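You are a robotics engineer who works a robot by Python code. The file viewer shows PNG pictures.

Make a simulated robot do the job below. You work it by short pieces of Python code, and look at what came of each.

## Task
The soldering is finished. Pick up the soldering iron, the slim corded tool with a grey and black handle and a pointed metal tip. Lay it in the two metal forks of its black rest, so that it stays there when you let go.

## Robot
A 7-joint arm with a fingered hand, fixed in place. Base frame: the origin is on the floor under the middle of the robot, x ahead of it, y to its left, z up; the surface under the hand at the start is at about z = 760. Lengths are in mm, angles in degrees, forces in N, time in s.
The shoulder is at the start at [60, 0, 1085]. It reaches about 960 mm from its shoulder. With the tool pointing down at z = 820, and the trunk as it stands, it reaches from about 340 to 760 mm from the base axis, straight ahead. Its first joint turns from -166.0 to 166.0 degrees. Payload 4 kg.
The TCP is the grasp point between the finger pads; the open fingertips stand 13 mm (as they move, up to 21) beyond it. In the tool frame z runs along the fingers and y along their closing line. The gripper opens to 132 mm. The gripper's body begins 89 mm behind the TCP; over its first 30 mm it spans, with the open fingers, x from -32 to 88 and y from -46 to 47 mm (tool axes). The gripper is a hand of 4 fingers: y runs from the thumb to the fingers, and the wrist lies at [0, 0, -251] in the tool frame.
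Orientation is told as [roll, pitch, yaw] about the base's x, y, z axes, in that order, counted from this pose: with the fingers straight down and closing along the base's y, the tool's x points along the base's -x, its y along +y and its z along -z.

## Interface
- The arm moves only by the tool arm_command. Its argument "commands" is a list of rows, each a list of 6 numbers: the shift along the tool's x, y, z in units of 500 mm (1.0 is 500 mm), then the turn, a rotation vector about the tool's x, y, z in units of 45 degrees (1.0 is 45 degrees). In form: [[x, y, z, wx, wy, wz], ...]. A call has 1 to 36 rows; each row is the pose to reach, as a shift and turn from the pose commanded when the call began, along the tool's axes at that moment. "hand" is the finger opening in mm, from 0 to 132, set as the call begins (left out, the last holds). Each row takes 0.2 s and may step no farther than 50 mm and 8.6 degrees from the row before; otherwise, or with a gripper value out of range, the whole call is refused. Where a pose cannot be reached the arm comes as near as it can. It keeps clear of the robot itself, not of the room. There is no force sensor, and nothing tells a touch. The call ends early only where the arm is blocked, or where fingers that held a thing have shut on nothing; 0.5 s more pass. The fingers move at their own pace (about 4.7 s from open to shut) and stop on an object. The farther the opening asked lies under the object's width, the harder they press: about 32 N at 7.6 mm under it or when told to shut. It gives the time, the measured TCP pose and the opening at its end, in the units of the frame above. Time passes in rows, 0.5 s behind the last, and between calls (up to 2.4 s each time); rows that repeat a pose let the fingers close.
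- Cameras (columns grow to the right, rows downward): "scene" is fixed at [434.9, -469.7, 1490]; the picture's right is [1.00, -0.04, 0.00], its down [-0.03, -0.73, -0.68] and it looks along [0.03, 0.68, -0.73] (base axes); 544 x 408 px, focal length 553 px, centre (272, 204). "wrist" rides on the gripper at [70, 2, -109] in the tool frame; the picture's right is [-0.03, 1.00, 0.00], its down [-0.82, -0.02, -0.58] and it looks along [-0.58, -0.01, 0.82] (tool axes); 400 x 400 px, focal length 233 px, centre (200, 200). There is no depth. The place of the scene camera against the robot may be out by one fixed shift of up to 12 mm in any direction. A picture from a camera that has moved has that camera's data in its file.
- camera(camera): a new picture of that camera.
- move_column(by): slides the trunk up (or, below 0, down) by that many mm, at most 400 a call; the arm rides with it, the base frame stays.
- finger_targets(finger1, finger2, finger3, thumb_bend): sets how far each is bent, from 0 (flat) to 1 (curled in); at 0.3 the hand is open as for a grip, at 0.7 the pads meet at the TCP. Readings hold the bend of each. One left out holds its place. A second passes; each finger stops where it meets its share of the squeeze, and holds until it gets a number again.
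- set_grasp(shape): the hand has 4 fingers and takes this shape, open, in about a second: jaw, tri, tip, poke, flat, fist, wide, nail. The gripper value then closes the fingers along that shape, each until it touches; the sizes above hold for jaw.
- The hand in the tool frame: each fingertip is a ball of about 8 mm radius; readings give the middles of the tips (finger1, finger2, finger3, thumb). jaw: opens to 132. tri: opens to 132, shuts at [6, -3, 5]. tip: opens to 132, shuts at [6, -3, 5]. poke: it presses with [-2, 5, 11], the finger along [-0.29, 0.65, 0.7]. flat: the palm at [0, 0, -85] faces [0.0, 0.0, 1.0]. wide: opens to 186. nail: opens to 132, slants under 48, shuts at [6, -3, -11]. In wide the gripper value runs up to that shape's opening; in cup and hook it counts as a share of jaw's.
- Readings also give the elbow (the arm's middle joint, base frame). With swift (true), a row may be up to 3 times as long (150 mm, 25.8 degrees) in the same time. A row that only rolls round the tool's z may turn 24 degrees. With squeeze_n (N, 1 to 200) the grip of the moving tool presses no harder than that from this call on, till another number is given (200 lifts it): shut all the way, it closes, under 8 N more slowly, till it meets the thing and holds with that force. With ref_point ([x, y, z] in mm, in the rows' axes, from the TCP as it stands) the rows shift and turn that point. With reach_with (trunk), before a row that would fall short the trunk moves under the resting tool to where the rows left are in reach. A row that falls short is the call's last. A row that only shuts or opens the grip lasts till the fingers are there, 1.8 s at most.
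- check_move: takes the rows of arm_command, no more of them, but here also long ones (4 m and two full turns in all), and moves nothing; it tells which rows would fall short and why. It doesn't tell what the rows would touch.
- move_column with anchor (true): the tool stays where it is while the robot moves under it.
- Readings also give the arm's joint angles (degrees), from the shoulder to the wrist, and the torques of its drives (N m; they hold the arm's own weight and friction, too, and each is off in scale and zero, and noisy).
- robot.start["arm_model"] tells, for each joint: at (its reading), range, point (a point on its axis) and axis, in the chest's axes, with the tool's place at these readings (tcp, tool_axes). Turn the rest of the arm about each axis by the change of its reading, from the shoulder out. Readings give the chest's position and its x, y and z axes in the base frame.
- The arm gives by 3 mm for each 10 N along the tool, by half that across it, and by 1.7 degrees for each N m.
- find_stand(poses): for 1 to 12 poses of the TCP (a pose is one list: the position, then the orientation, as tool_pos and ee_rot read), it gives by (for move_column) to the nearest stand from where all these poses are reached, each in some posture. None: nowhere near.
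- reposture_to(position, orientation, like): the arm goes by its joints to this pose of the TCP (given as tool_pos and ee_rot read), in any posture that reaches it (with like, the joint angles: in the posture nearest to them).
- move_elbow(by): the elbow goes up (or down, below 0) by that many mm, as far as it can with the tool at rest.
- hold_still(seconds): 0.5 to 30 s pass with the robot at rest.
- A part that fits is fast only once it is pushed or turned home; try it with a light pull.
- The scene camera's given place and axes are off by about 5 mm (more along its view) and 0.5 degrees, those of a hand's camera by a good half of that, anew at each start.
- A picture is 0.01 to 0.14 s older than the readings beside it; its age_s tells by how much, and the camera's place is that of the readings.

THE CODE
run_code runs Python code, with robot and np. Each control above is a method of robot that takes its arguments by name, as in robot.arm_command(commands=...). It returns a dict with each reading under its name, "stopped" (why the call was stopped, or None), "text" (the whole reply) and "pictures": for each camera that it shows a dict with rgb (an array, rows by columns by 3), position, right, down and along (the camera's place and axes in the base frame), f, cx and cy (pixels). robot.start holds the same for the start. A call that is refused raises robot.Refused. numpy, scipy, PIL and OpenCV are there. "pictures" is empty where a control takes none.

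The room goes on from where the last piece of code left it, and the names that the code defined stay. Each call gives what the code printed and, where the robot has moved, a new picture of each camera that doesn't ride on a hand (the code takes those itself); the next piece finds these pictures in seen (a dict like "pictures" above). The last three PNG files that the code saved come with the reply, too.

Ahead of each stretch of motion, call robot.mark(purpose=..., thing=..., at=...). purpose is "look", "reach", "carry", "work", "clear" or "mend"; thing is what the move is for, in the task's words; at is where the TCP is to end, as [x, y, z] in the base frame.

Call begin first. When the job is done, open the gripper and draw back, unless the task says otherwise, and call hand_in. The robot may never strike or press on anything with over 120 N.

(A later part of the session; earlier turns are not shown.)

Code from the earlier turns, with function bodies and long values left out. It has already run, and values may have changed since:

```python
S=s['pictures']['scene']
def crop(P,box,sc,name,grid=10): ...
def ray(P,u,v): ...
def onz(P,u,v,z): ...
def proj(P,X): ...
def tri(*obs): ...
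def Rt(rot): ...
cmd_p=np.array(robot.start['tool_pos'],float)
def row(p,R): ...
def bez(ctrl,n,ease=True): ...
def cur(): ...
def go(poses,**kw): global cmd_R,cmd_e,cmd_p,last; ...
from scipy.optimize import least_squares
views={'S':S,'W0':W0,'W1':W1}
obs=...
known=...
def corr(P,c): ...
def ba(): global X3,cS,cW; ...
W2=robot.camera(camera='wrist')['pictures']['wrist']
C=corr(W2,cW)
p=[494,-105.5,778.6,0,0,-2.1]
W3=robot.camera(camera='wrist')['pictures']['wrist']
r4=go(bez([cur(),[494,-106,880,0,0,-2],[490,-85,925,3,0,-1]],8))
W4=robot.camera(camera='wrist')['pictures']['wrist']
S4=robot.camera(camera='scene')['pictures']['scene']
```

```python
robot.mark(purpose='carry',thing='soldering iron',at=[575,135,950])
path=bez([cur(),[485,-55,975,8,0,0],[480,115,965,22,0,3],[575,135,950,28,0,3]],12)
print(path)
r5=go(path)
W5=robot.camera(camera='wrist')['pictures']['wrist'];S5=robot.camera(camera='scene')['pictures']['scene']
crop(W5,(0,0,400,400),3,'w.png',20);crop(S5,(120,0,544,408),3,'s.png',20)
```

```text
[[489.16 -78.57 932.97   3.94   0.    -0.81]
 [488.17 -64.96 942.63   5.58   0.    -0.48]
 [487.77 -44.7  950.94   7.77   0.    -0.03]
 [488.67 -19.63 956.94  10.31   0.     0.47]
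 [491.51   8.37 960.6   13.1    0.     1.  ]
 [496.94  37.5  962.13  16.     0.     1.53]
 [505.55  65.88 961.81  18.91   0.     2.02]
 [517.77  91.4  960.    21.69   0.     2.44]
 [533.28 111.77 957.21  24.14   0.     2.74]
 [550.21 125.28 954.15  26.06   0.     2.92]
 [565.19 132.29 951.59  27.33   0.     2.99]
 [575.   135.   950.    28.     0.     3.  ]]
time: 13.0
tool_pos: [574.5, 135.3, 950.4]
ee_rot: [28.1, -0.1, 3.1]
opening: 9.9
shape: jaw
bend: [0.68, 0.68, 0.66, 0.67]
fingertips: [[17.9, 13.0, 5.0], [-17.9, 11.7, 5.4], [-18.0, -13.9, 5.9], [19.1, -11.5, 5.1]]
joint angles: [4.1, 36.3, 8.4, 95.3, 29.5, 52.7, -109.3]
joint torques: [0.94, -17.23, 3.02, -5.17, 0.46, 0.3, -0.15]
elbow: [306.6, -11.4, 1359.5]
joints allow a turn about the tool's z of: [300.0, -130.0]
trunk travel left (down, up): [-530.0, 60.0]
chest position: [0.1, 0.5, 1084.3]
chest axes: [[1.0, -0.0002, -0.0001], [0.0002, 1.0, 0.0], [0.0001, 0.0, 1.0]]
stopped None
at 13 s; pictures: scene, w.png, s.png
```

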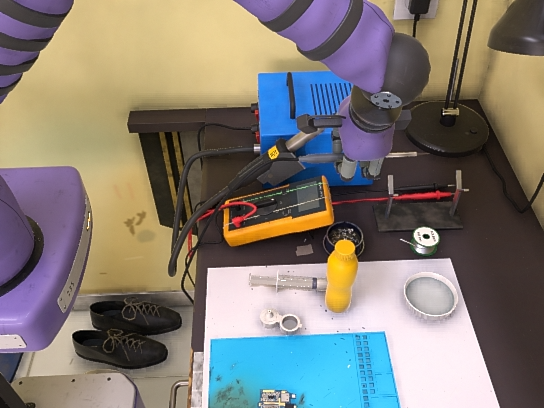

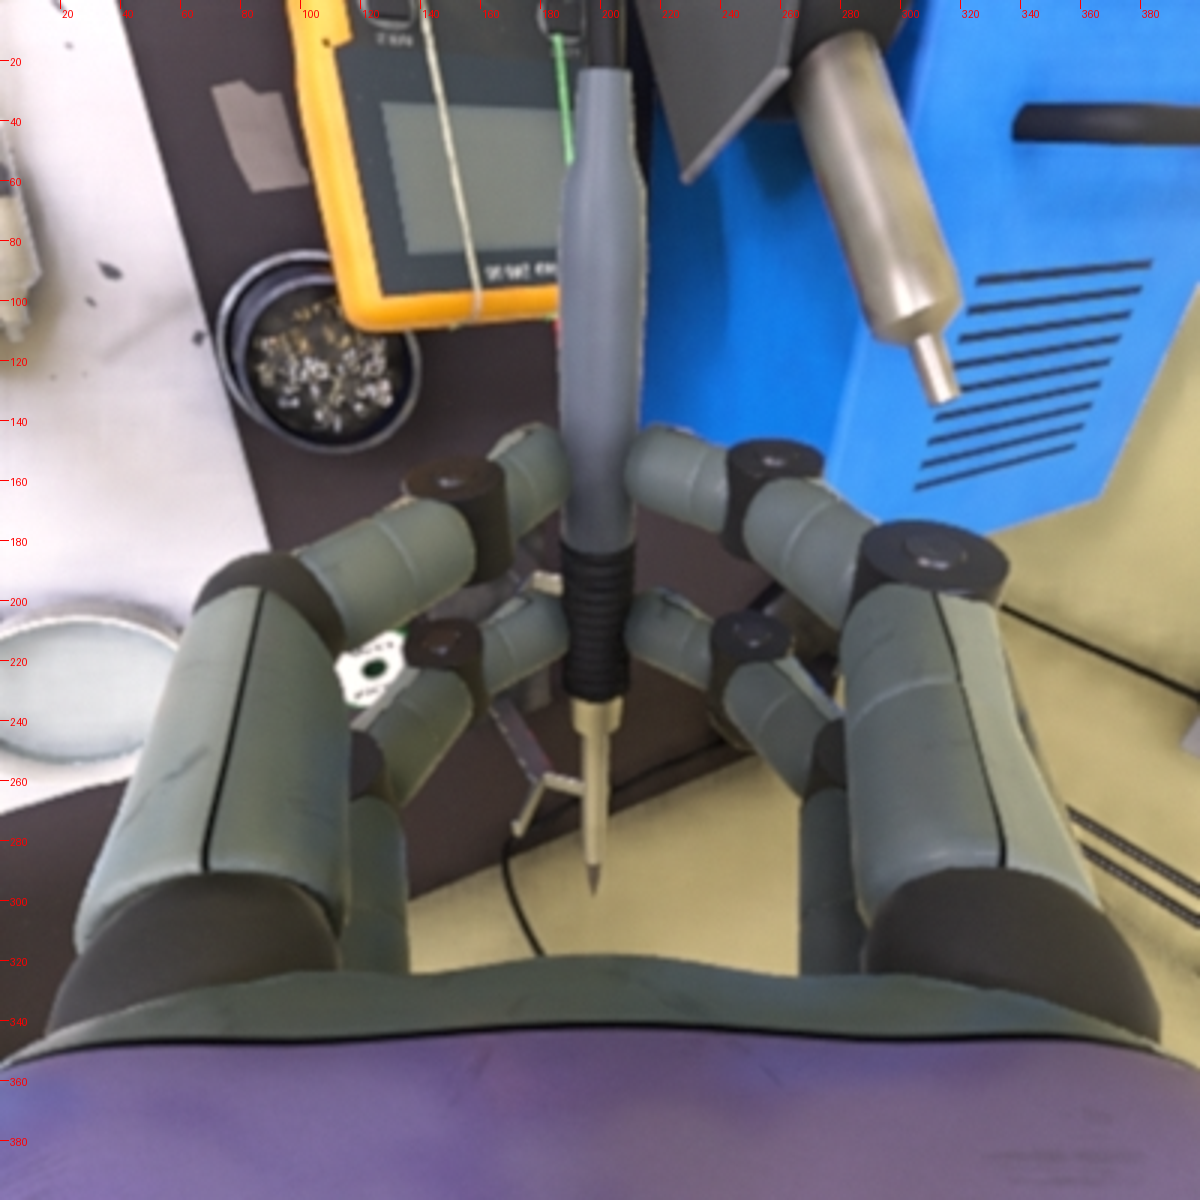

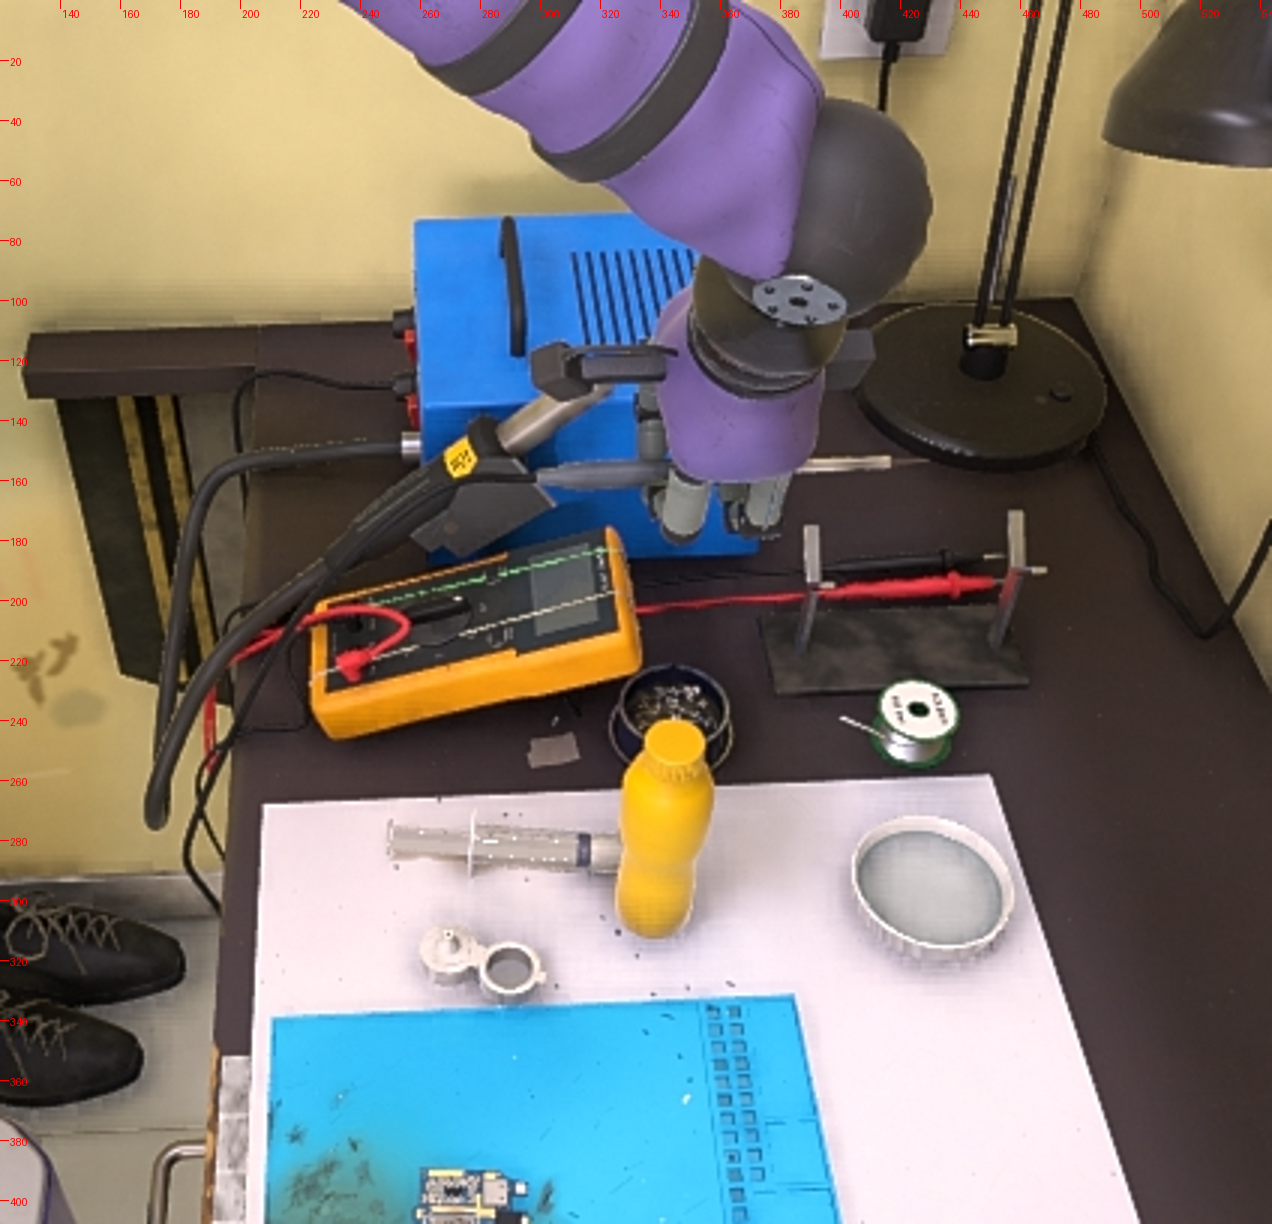

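```python
crop(W5,(110,170,230,310),9,'a.png')
crop(W4,(215,10,400,200),7,'b.png')
crop(S5,(280,130,480,230),7,'c.png')
for Wk in (W4,W5):
    C=corr(Wk,cW)
    print({n:tuple(proj(C,X3[n]).round(1).tolist()) for n in X3})
```

```text
{'nearV': (385.9, 239.4), 'nearL': (416.2, 251.3), 'nearR': (381.0, 253.4), 'farV': (359.4, 292.0), 'farL': (383.2, 303.8), 'farR': (353.5, 305.8), 'spool': (318.1, 248.7), 'baseNR': (345.1, 205.8), 'paperNL': (381.2, -81.4), 'bottletop': (304.4, 228.0), 'boxNR': (761.0, 55.2), 'boxFR': (508.7, 273.1), 'boxNL': (1029.1, 39.6), 'sp1': (228.2, 117.9), 'sp2': (284.3, 105.1), 'sp3': (318.1, 29.3), 'sp4': (319.5, 101.8), 'sp5': (302.3, 149.6), 'sp6': (222.0, 155.5), 'sp7': (251.0, 143.9), 'sp8': (258.9, 138.1), 'sp9': (313.1, 164.1), 'm1': (204.9, 153.0), 'm2': (194.8, 164.2), 'm3': (211.7, 160.7), 'caphole': (251.3, 67.7), 'tail': (167.9, 35.6), 'gb': (173.7, 117.8), 'bc': (176.0, 150.0), 'se': (179.1, 194.5), 'tip': (179.9, 205.4)}
{'nearV': (176.7, 192.6), 'nearL': (201.9, 197.6), 'nearR': (166.3, 207.1), 'farV': (180.9, 259.3), 'farL': (202.0, 264.1), 'farR': (172.3, 275.9), 'spool': (124.5, 222.5), 'baseNR': (137.6, 165.9), 'paperNL': (-50.6, -319.3), 'bottletop': (-113.8, 158.9), 'boxNR': (327.5, -68.4), 'boxFR': (267.3, 197.1), 'boxNL': (448.4, -24.2), 'sp1': (-155.0, 23.7), 'sp2': (-38.1, 12.7), 'sp3': (6.9, -80.8), 'sp4': (20.5, 12.8), 'sp5': (36.9, 90.1), 'sp6': (-117.3, 99.1), 'sp7': (-65.8, 78.3), 'sp8': (-55.4, 68.3), 'sp9': (66.3, 112.2), 'm1': (-170.0, 92.6), 'm2': (-180.5, 115.6), 'm3': (-139.4, 108.3), 'caphole': (-223.6, -108.6), 'tail': (-622.5, -279.6), 'gb': (-362.1, -2.1), 'bc': (-281.6, 80.3), 'se': (-194.2, 175.0), 'tip': (-174.2, 195.8)}
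at 13 s; pictures: a.png, b.png, c.png
```

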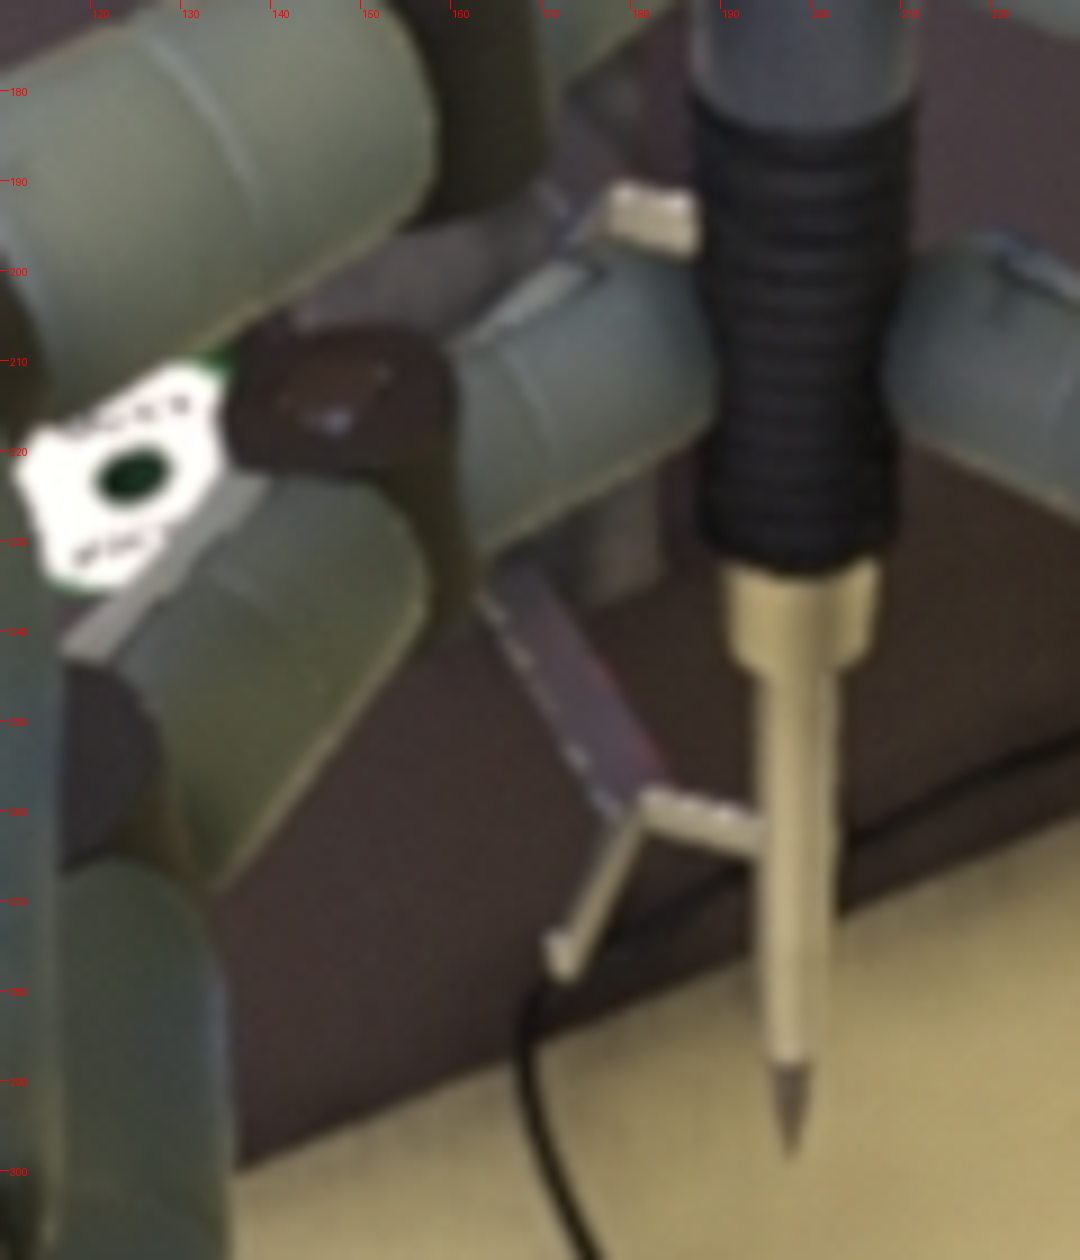

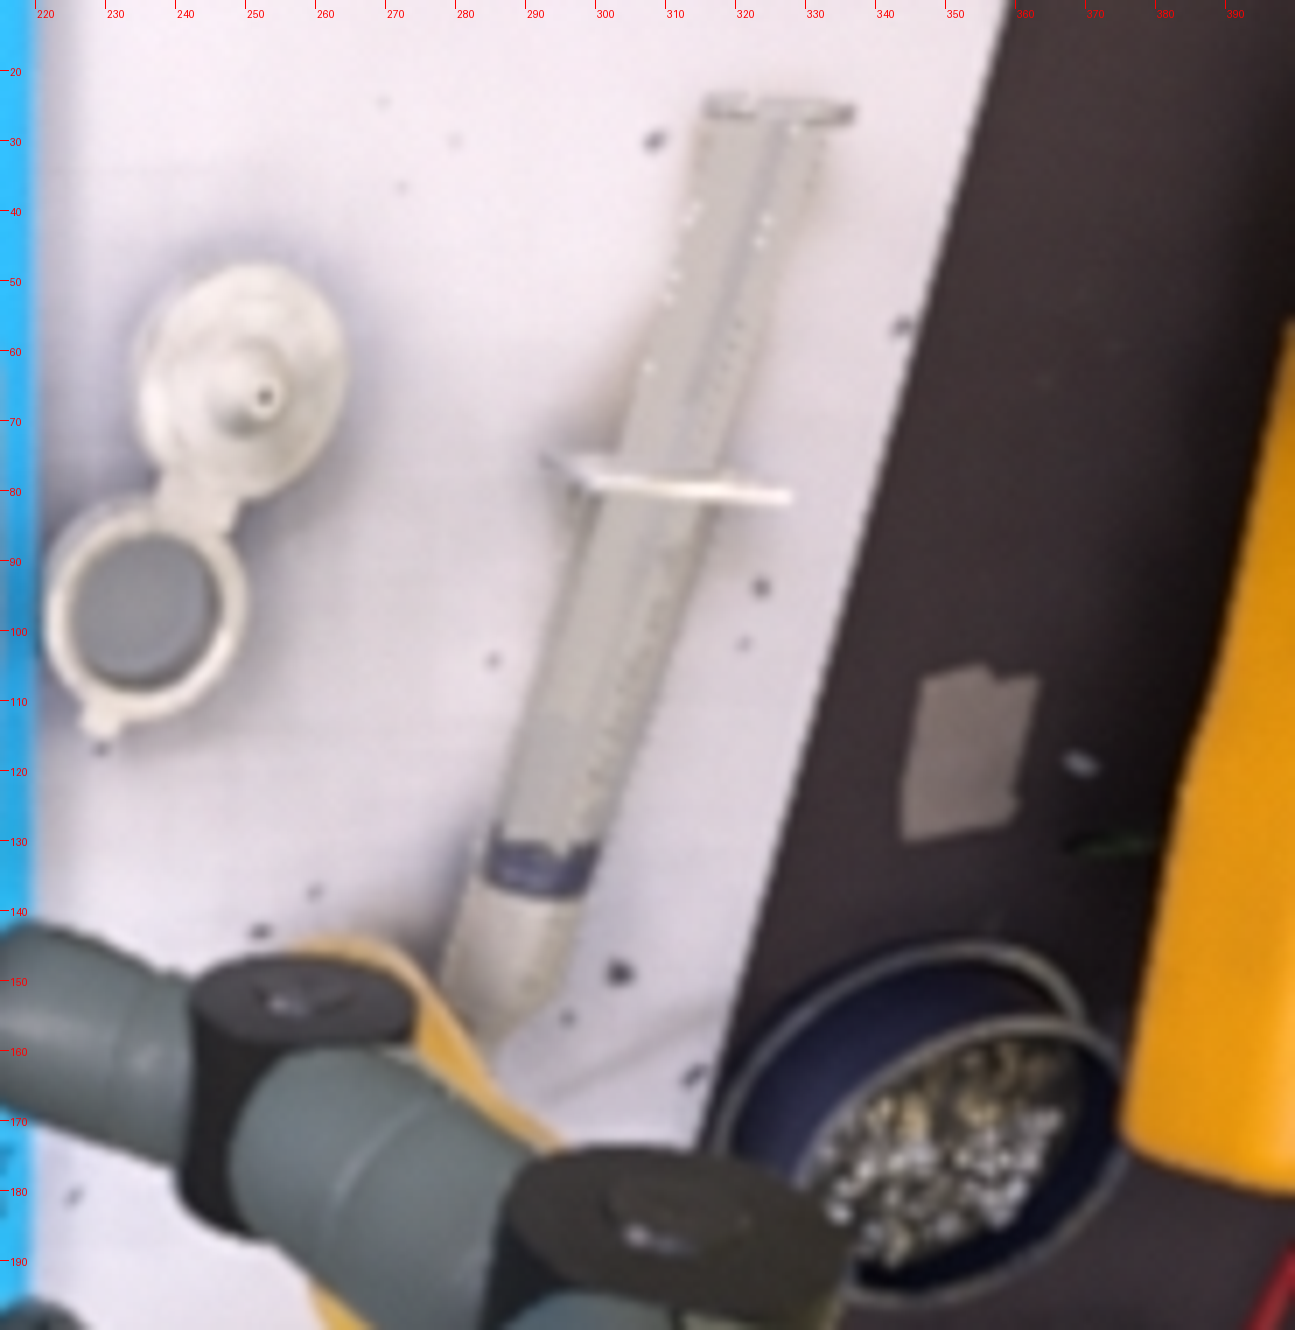

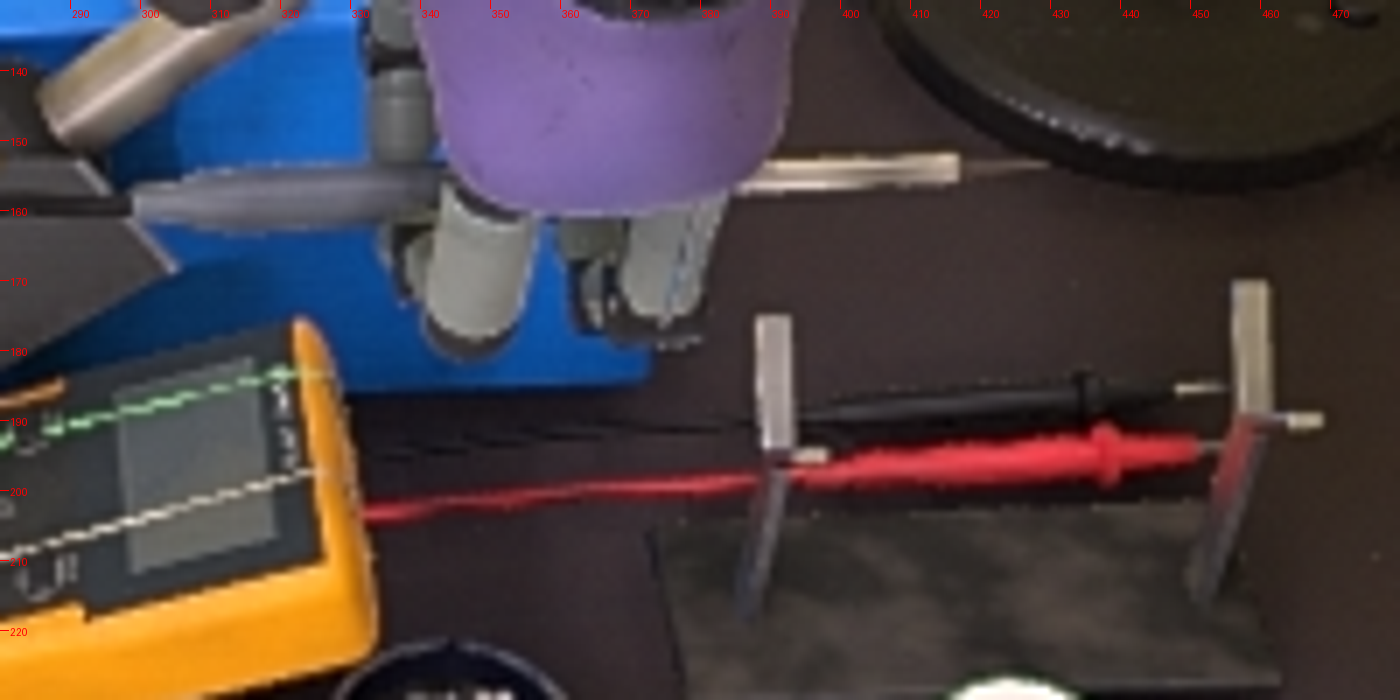

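```python
views.update(W2=W2,W4=W4,W5=W5)
obs['sp4']={'S':(288.5,271.5),'W0':(84,113.2),'W4':(323.8,93.8)}
obs['sp4b']={'S':(293.5,271.5),'W0':(85.3,118.3),'W1':(397.6,119),'W4':(321.3,101.8),'W5':(23,15)}
obs['sp3']={'S':(252.2,289),'W1':(396.2,20),'W4':(308.5,30)}
for n,uv in {'sp1':(229.4,117),'sp2':(285.5,104.3),'sp5':(303.5,149),'sp7':(252.2,143),'sp8':(260,137.3),'sp9':(314.1,163.7),'caphole':(252.8,66.5)}.items(): obs[n]['W4']=uv
for n,uv in {'nearV':(177.5,193.5),'farV':(181.2,260),'farR':(172.3,276),'spool':(124.8,222.7),'sp5':(36.7,90),'sp9':(66.3,112.5)}.items(): obs[n]['W5']=uv
for n,uv in {'tail':(194.7,24.5),'gb':(198.9,179.7),'bc':(199.9,227),'se':(201.5,285),'tip':(201.8,297),'m2':(229.1,242.2),'caphole':(379.5,93.5)}.items(): obs[n]['W2']=uv
inhand={'tail':[('S','W4',(244,294.3)),('S','W5',(299,159.3)),('W5','W5',(201.6,23.3))],
 'se':[('S','W4',(386.8,293.2)),('S','W5',(417,153.8)),('W5','W5',(198,286.5))],
 'gb':[('S','W4',(303,293.7)),('W5','W5',(199.3,180))]}
reads={'W4':r4,'W5':r5}
def ba():
    global cS,cW,X3,H,CC
    names=list(obs);X0=np.array([tri(*[(views[v],*uv) for v,uv in obs[n].items()])[0] for n in names])
    wv=[v for v in views if v!='S'];k=12+6*len(wv);hn=list(inhand);k2=k+3*len(hn)
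    def cams(x):
        C={'S':corr(S,x[:6])}
        for i,v in enumerate(wv): C[v]=corr(views[v],x[6:12]+x[12+6*i:18+6*i])
        return C
    def res(x):
        C=cams(x);X=x[k2:].reshape(-1,3)
        r=[x[:3]/np.array([6,6,9]),x[3:6]/.5,x[6:9]/2.5,x[9:12]/.35,(x[12:k].reshape(-1,6)/np.array([.6,.6,.6,.12,.12,.12])).ravel()]
        for n,p in zip(names,X):
            for v,uv in obs[n].items(): r.append((proj(C[v],p)-uv)/.5)
        for v,p,uv,s in known: r.append((proj(C[v],p)-uv)/s)
        for n,h in zip(hn,x[k:k2].reshape(-1,3)):
            for v,t,uv in inhand[n]: r.append((proj(C[v],np.array(reads[t]['tool_pos'])+Rt(reads[t]['ee_rot'])@h)-uv)/.8)
        return np.concatenate(r)
    o=least_squares(res,np.r_[np.zeros(k),np.tile([0,0,5.],len(hn)),X0.ravel()],loss='soft_l1')
    cS,cW=o.x[:6],o.x[6:12];X3=dict(zip(names,o.x[k2:].reshape(-1,3)));H=dict(zip(hn,o.x[k:k2].reshape(-1,3)));CC=cams(o.x)
    print(cS,cW,np.sqrt(np.mean(o.fun**2)));print(H)
    for n in names: print(n,X3[n])
ba()
print('meter',tri((CC['S'],326.5,210.5),(CC['W5'],127,98.5)))
path=bez([cur(),[640,150,935,30,0,3],[695,174,905,30,0,2],[708,174,868,30,0,2]],9)
for p in path:
    w=p[:3]+Rt(p[3:])@[0,0,-251];uv=proj(CC['S'],w);rr=38*553/((w-CC['S']['position'])@S['along'])*1.1
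    print(p,w,uv,round(np.linalg.norm(uv-[488,47])-rr))
print(robot.check_move(commands=[[float(x) for x in row(p[:3],Rt(p[3:]))] for p in path])['text'])
```

```text
[-0.46  0.06 -9.36  0.21 -0.24  0.27] [ 1.26  1.19 -6.79 -0.14  0.07  0.07] 0.38819116136602855
{'tail': array([76.22,  2.46,  7.32]), 'se': array([-100.59,   -4.39,    2.92]), 'gb': array([ 2.91, -0.52,  3.43])}
nearV [661.39 173.21 823.2 ]
nearL [661.14 196.18 846.81]
nearR [661.65 150.35 845.37]
farV [777.   172.84 829.46]
farL [776.65 196.85 852.22]
farR [776.93 149.64 850.93]
spool [713.62 108.89 785.08]
baseNR [642.23 142.   766.3 ]
paperNL [347.46  80.21 760.62]
bottletop [551.22   0.62 900.4 ]
boxNR [442.57 256.85 894.96]
boxFR [648.52 254.1  895.81]
boxNL [443.57 442.18 893.68]
sp1 [499.18 -41.71 760.79]
sp2 [489.11  23.55 759.93]
sp4 [480.18  65.69 760.87]
sp5 [546.26  56.54 760.7 ]
sp6 [547.02 -48.64 760.35]
sp7 [533.42 -11.73 760.8 ]
sp8 [526.64  -2.4  760.51]
sp9 [568.95  76.16 760.72]
m1 [540.52 -71.04 763.33]
m2 [555.47 -84.82 763.06]
m3 [552.3  -62.47 762.76]
caphole [445.68 -24.55 786.14]
tail [ 417.   -101.84  770.06]
gb [ 491.9  -104.76  771.85]
bc [ 530.42 -106.48  771.41]
se [ 594.31 -109.05  773.78]
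tip [ 613.04 -109.79  773.39]
sp4b [488.69  64.98 760.81]
sp3 [419.99  34.83 760.05]
meter (array([544.2, 123.8, 842.4]), [0.1, 0.1])
[584.05 137.16 947.8   28.27   0.     2.99] [ 590.26   18.45 1168.86] [401.58  71.82] 50
[599.27 141.1  943.56  28.67   0.     2.96] [ 605.48   20.83 1163.78] [414.56  74.25] 39
[618.58 146.59 937.11  29.1    0.     2.86] [ 624.68   24.66 1156.42] [430.21  77.56] 27
[639.88 153.18 928.31  29.48   0.     2.7 ] [ 645.71   29.81 1146.82] [446.31  81.78] 16
[661.08 160.15 917.2   29.75   0.     2.5 ] [ 666.51   35.72 1135.12] [460.99  87.03] 11
[680.08 166.53 904.1   29.91   0.     2.28] [ 685.07   41.46 1121.66] [472.78  93.49] 13
[694.9  171.23 889.9   29.98   0.     2.11] [ 699.52   45.89 1107.31] [480.72 101.08] 19
[704.11 173.56 876.71  30.     0.     2.02] [ 708.53   48.14 1094.08] [484.64 108.83] 27
[708. 174. 868.  30.   0.   2.] [ 712.38   48.58 1085.37] [485.72 114.38] 33
every row is in reach
fingertips at the last pose, as now bent (base frame): [[689.0, 187.0, 870.0], [725.0, 187.0, 870.0], [726.0, 165.0, 857.0], [689.0, 166.0, 858.0]]
at 14 s; pictures: scene
```

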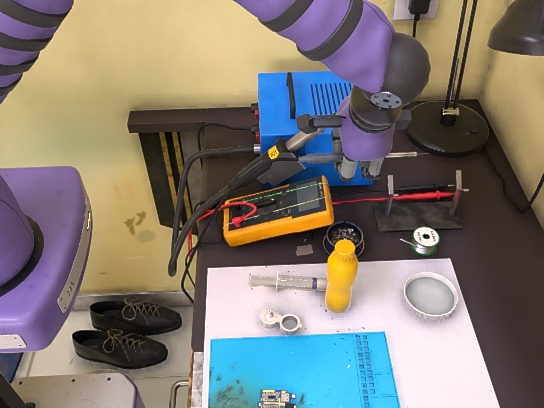

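```python
def ax(x): return np.array([x,-0.55+0.0387*x,4.7+0.024*x])
dt=ax(-100)-ax(0);dt/=np.linalg.norm(dt)
want=np.array([115.6,-0.2,0.7]);want/=np.linalg.norm(want)
o=least_squares(lambda e:Rt([30,*e])@dt-want,[0,0]);E=[30,*o.x]
Pf=np.array([661.4,173.2,833.3])-Rt(E)@ax(44.5)
print(E,Pf)
pre=list(Pf+[0,0,30])+E
robot.mark(purpose='carry',thing='soldering iron',at=[float(x) for x in pre[:3]])
path=bez([cur(),[635,150,930,30,0,3],[692,172,900]+E,pre],9)
r6=go(path)
W6=robot.camera(camera='wrist')['pictures']['wrist'];S6=robot.camera(camera='scene')['pictures']['scene']
crop(W6,(0,0,400,400),3,'w.png',20);crop(S6,(160,0,544,320),4,'s.png',20)
C=corr(W6,cW)
print({n:tuple(proj(C,X3[n]).round(1).tolist()) for n in list(X3)[:6]})
```

```text
[30, np.float64(-0.26510416372103524), np.float64(2.5069468973560123)] [706.01 171.25 837.92]
time: 15.9
tool_pos: [704.9, 173.4, 867.7]
ee_rot: [30.1, -0.4, 2.6]
opening: 9.9
shape: jaw
bend: [0.68, 0.68, 0.66, 0.67]
fingertips: [[17.9, 13.0, 5.0], [-17.9, 11.7, 5.4], [-18.0, -13.9, 5.9], [19.1, -11.5, 5.1]]
joint angles: [-0.6, 63.2, 7.9, 57.2, 26.4, 61.5, -101.7]
joint torques: [1.36, -24.15, 3.04, -5.94, 0.52, 0.01, -0.13]
elbow: [406.1, 10.7, 1216.4]
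joints allow a turn about the tool's z of: [290.0, -100.0]
trunk travel left (down, up): [-530.0, 60.0]
chest position: [0.2, 0.6, 1084.3]
chest axes: [[1.0, -0.0002, -0.0002], [0.0002, 1.0, -0.0001], [0.0002, 0.0001, 1.0]]
stopped None
{'nearV': (163.4, 92.8), 'nearL': (215.2, 96.1), 'nearR': (138.9, 104.1), 'farV': (175.2, 236.3), 'farL': (212.1, 242.6), 'farR': (159.9, 263.1)}
at 16 s; pictures: scene, w.png, s.png
```

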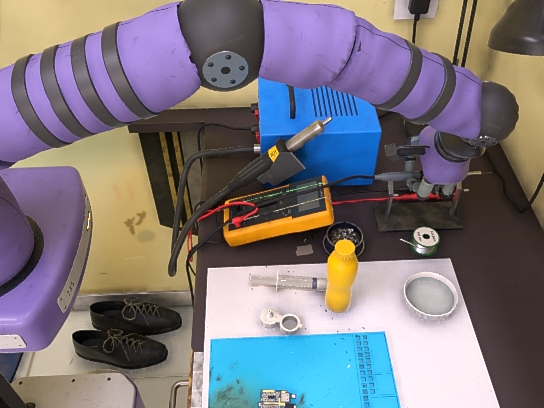

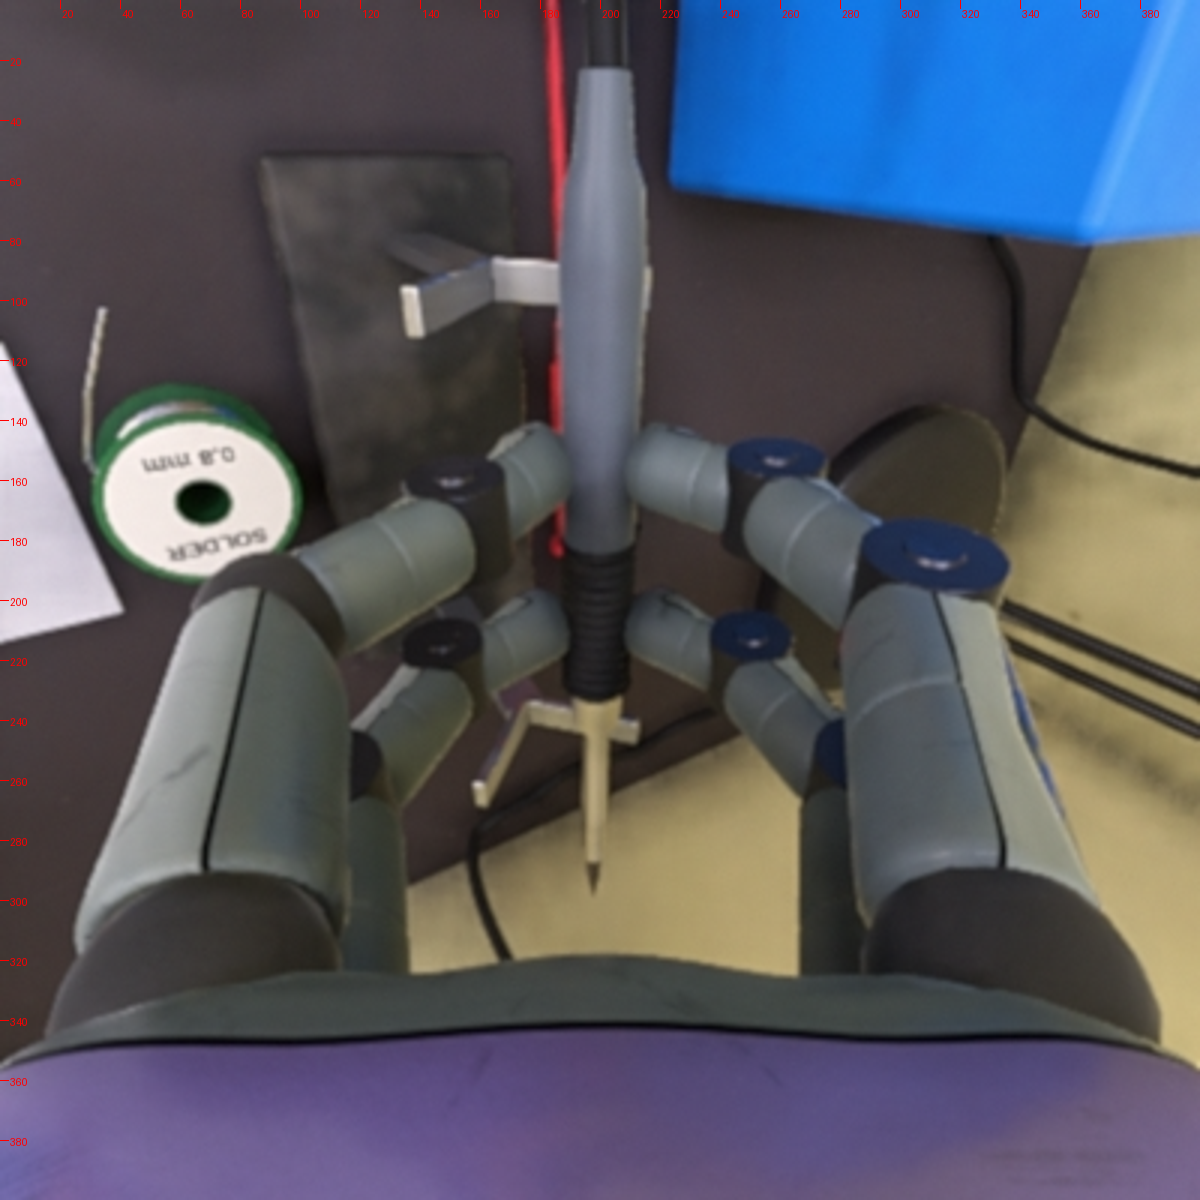

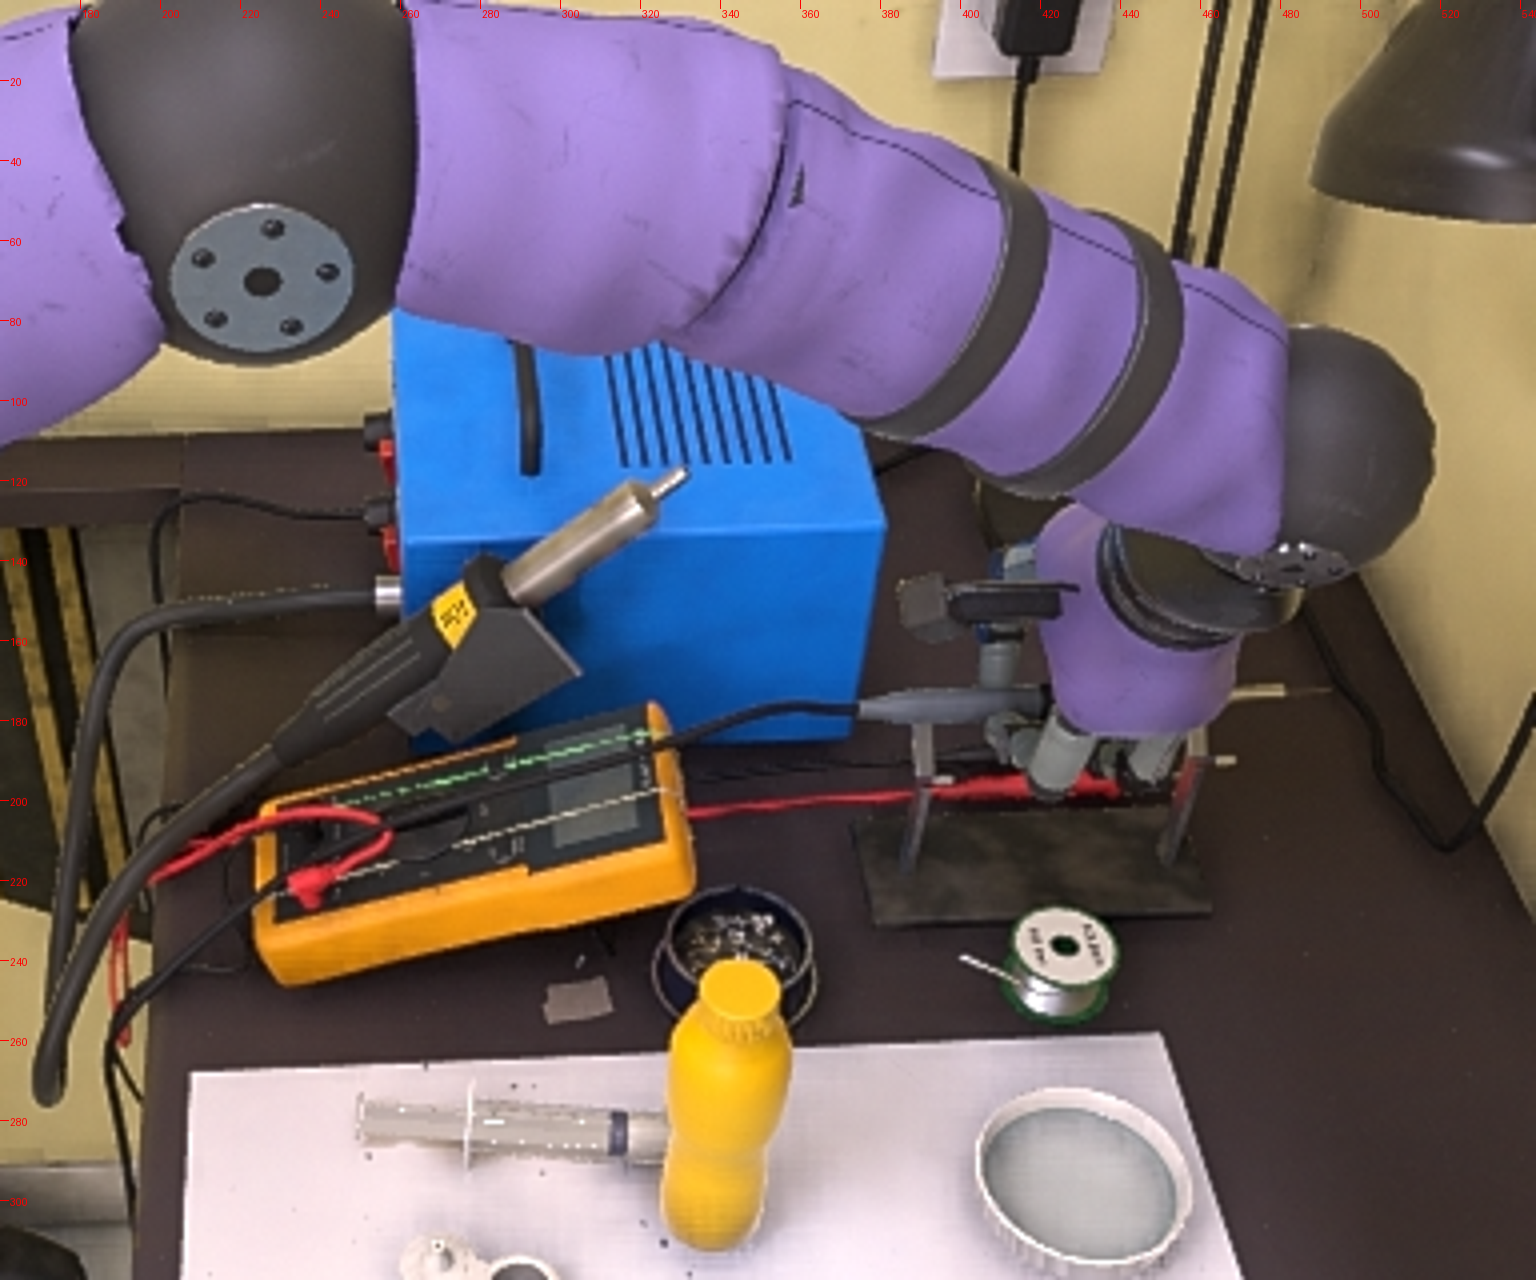

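```python
views['W6']=W6;reads['W6']=r6
for n,uv in {'nearV':(164.3,92.5),'nearR':(137.5,103.7),'farV':(176,236.5),'farR':(160,264),'farL':(212,243),'spool':(67.7,167),'baseNR':(86.5,52.5)}.items(): obs[n]['W6']=uv
inhand['tail'].append(('S','W6',(375,177)));inhand['se'].append(('S','W6',(481,172.6)))
import io,contextlib
with contextlib.redirect_stdout(io.StringIO()): ba()
print(H,X3['nearV'],X3['farV'],(X3['nearL']+X3['nearR'])/2,(X3['farL']+X3['farR'])/2)
tgt=list(Pf+[0.5,-1.0,0.3])+E
robot.mark(purpose='carry',thing='soldering iron',at=[float(x) for x in tgt[:3]])
r7=go(bez([cur(),tgt],5))
W7=robot.camera(camera='wrist')['pictures']['wrist'];S7=robot.camera(camera='scene')['pictures']['scene']
crop(W7,(0,0,400,400),3,'w.png',20);crop(S7,(320,140,520,260),7,'s.png',10)
C=corr(W7,cW)
print({n:tuple(proj(C,X3[n]).round(1).tolist()) for n in list(X3)[:6]})
```

```text
{'tail': array([76.15,  2.45,  6.68]), 'se': array([-100.53,   -4.34,    2.7 ]), 'gb': array([ 2.94, -0.53,  3.26])} [661.15 173.26 823.71] [776.85 172.88 829.73] [661.2  172.69 846.28] [776.67 172.81 851.83]
time: 17.2
tool_pos: [705.4, 169.2, 840.6]
ee_rot: [30.2, -0.4, 2.6]
opening: 10.0
shape: jaw
bend: [0.68, 0.68, 0.66, 0.67]
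fingertips: [[17.9, 13.0, 5.0], [-17.9, 11.7, 5.4], [-18.0, -13.9, 5.9], [19.1, -11.5, 5.1]]
joint angles: [-1.0, 65.8, 6.4, 56.9, 28.4, 59.8, -104.1]
joint torques: [0.49, -21.79, 3.26, -5.13, 0.38, 0.15, -0.17]
elbow: [409.4, 11.0, 1200.9]
joints allow a turn about the tool's z of: [290.0, -100.0]
trunk travel left (down, up): [-530.0, 60.0]
chest position: [-0.0, 0.4, 1084.5]
chest axes: [[1.0, -0.0002, 0.0], [0.0002, 1.0, 0.0001], [0.0, -0.0001, 1.0]]
stopped None
{'nearV': (190.1, 100.7), 'nearL': (251.5, 105.3), 'nearR': (165.2, 116.4), 'farV': (194.7, 257.0), 'farL': (235.6, 264.9), 'farR': (180.0, 291.0)}
at 17 s; pictures: scene, w.png, s.png
```

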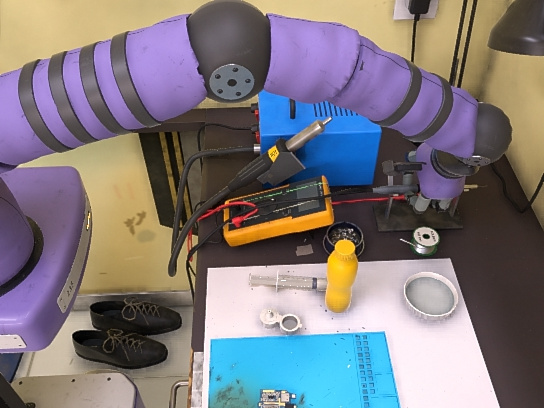

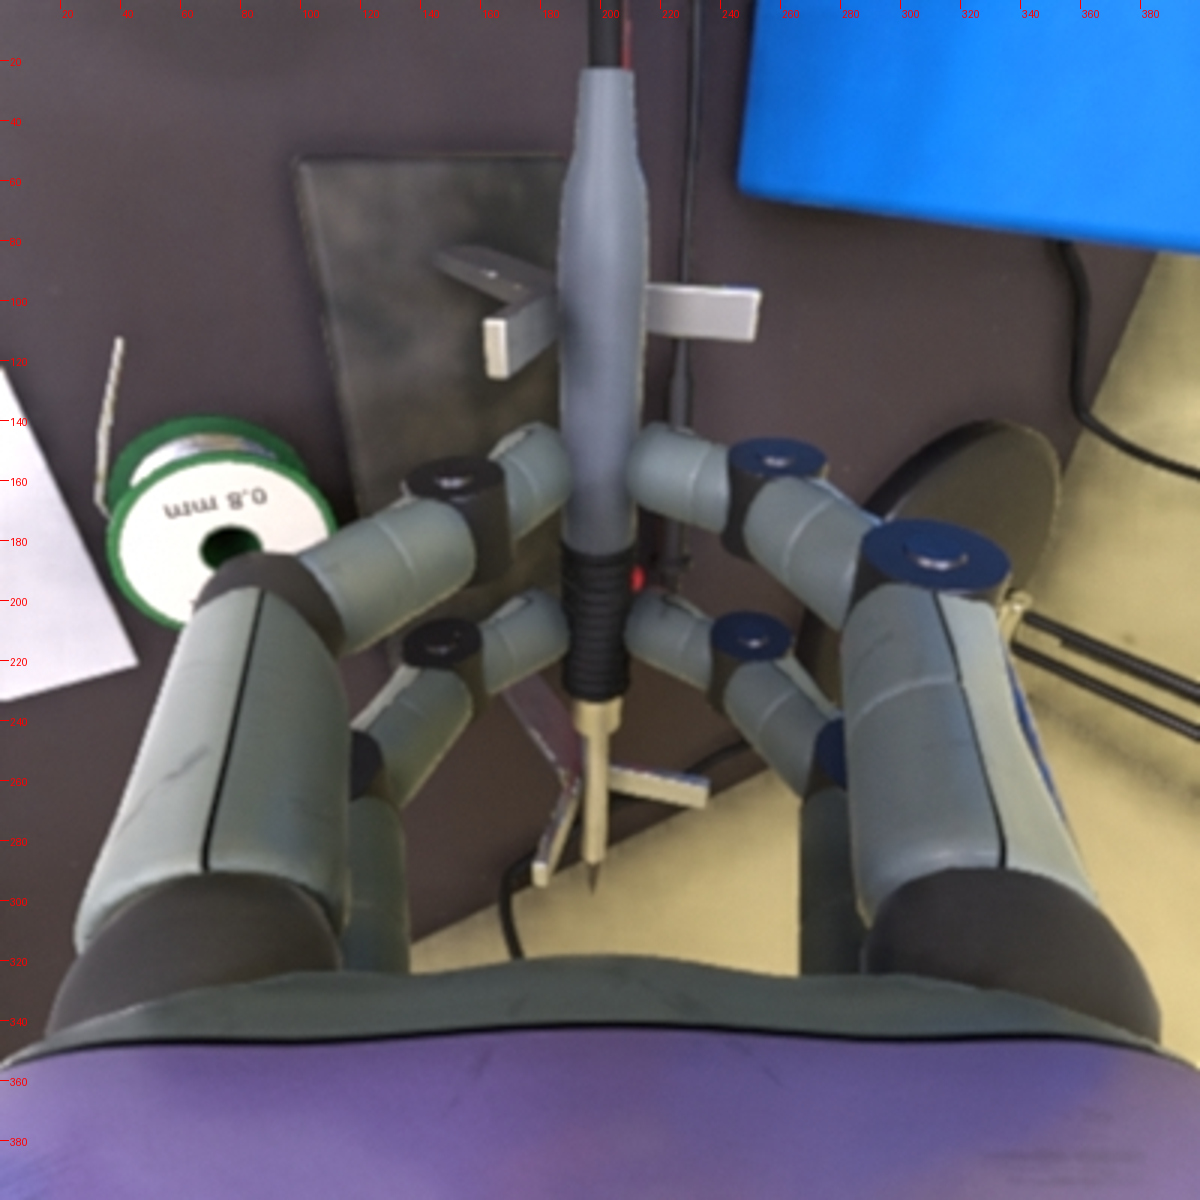

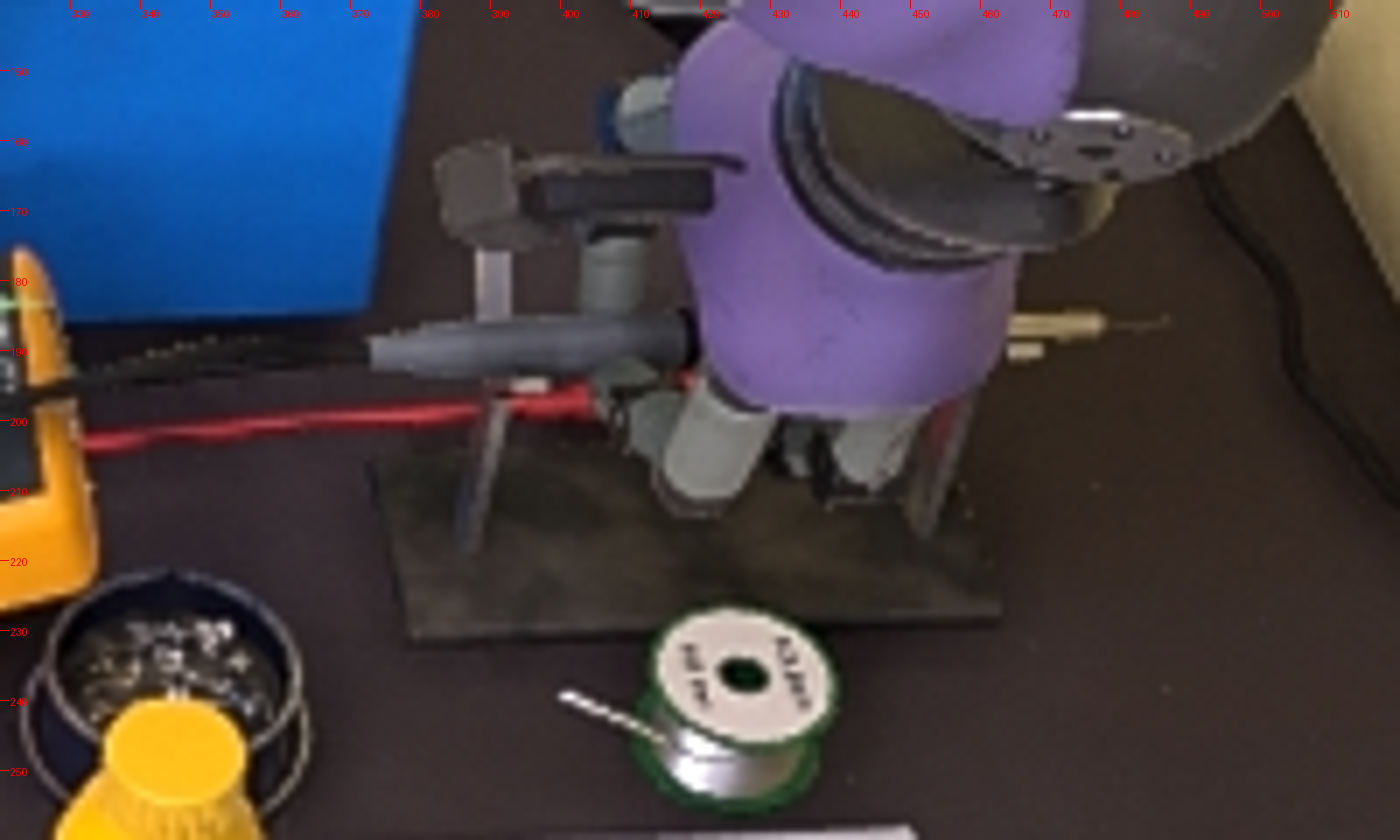

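```python
robot.mark(purpose='clear',thing='soldering iron',at=[float(x) for x in cmd_p])
r8=go([cur()],hand=36)
W8=robot.camera(camera='wrist')['pictures']['wrist'];S8=robot.camera(camera='scene')['pictures']['scene']
crop(W8,(0,0,400,400),3,'w.png',20);crop(S8,(320,140,520,260),7,'s.png',10)
```

```text
time: 18.5
tool_pos: [704.4, 170.3, 837.8]
ee_rot: [30.1, -0.3, 2.5]
opening: 35.7
shape: jaw
bend: [0.59, 0.59, 0.59, 0.59]
fingertips: [[18.5, 25.7, 5.3], [-18.0, 25.9, 5.6], [-17.1, -27.0, 5.4], [18.6, -26.3, 5.3]]
joint angles: [-1.1, 66.0, 6.4, 56.9, 28.4, 59.7, -104.1]
joint torques: [1.44, -23.8, 3.04, -5.51, 0.35, 0.31, -0.17]
elbow: [413.6, 12.8, 1203.9]
joints allow a turn about the tool's z of: [290.0, -100.0]
trunk travel left (down, up): [-530.0, 60.0]
chest position: [0.3, 0.6, 1084.4]
chest axes: [[1.0, -0.0002, -0.0002], [0.0002, 1.0, 0.0], [0.0002, 0.0, 1.0]]
stopped None
at 19 s; pictures: scene, w.png, s.png
```

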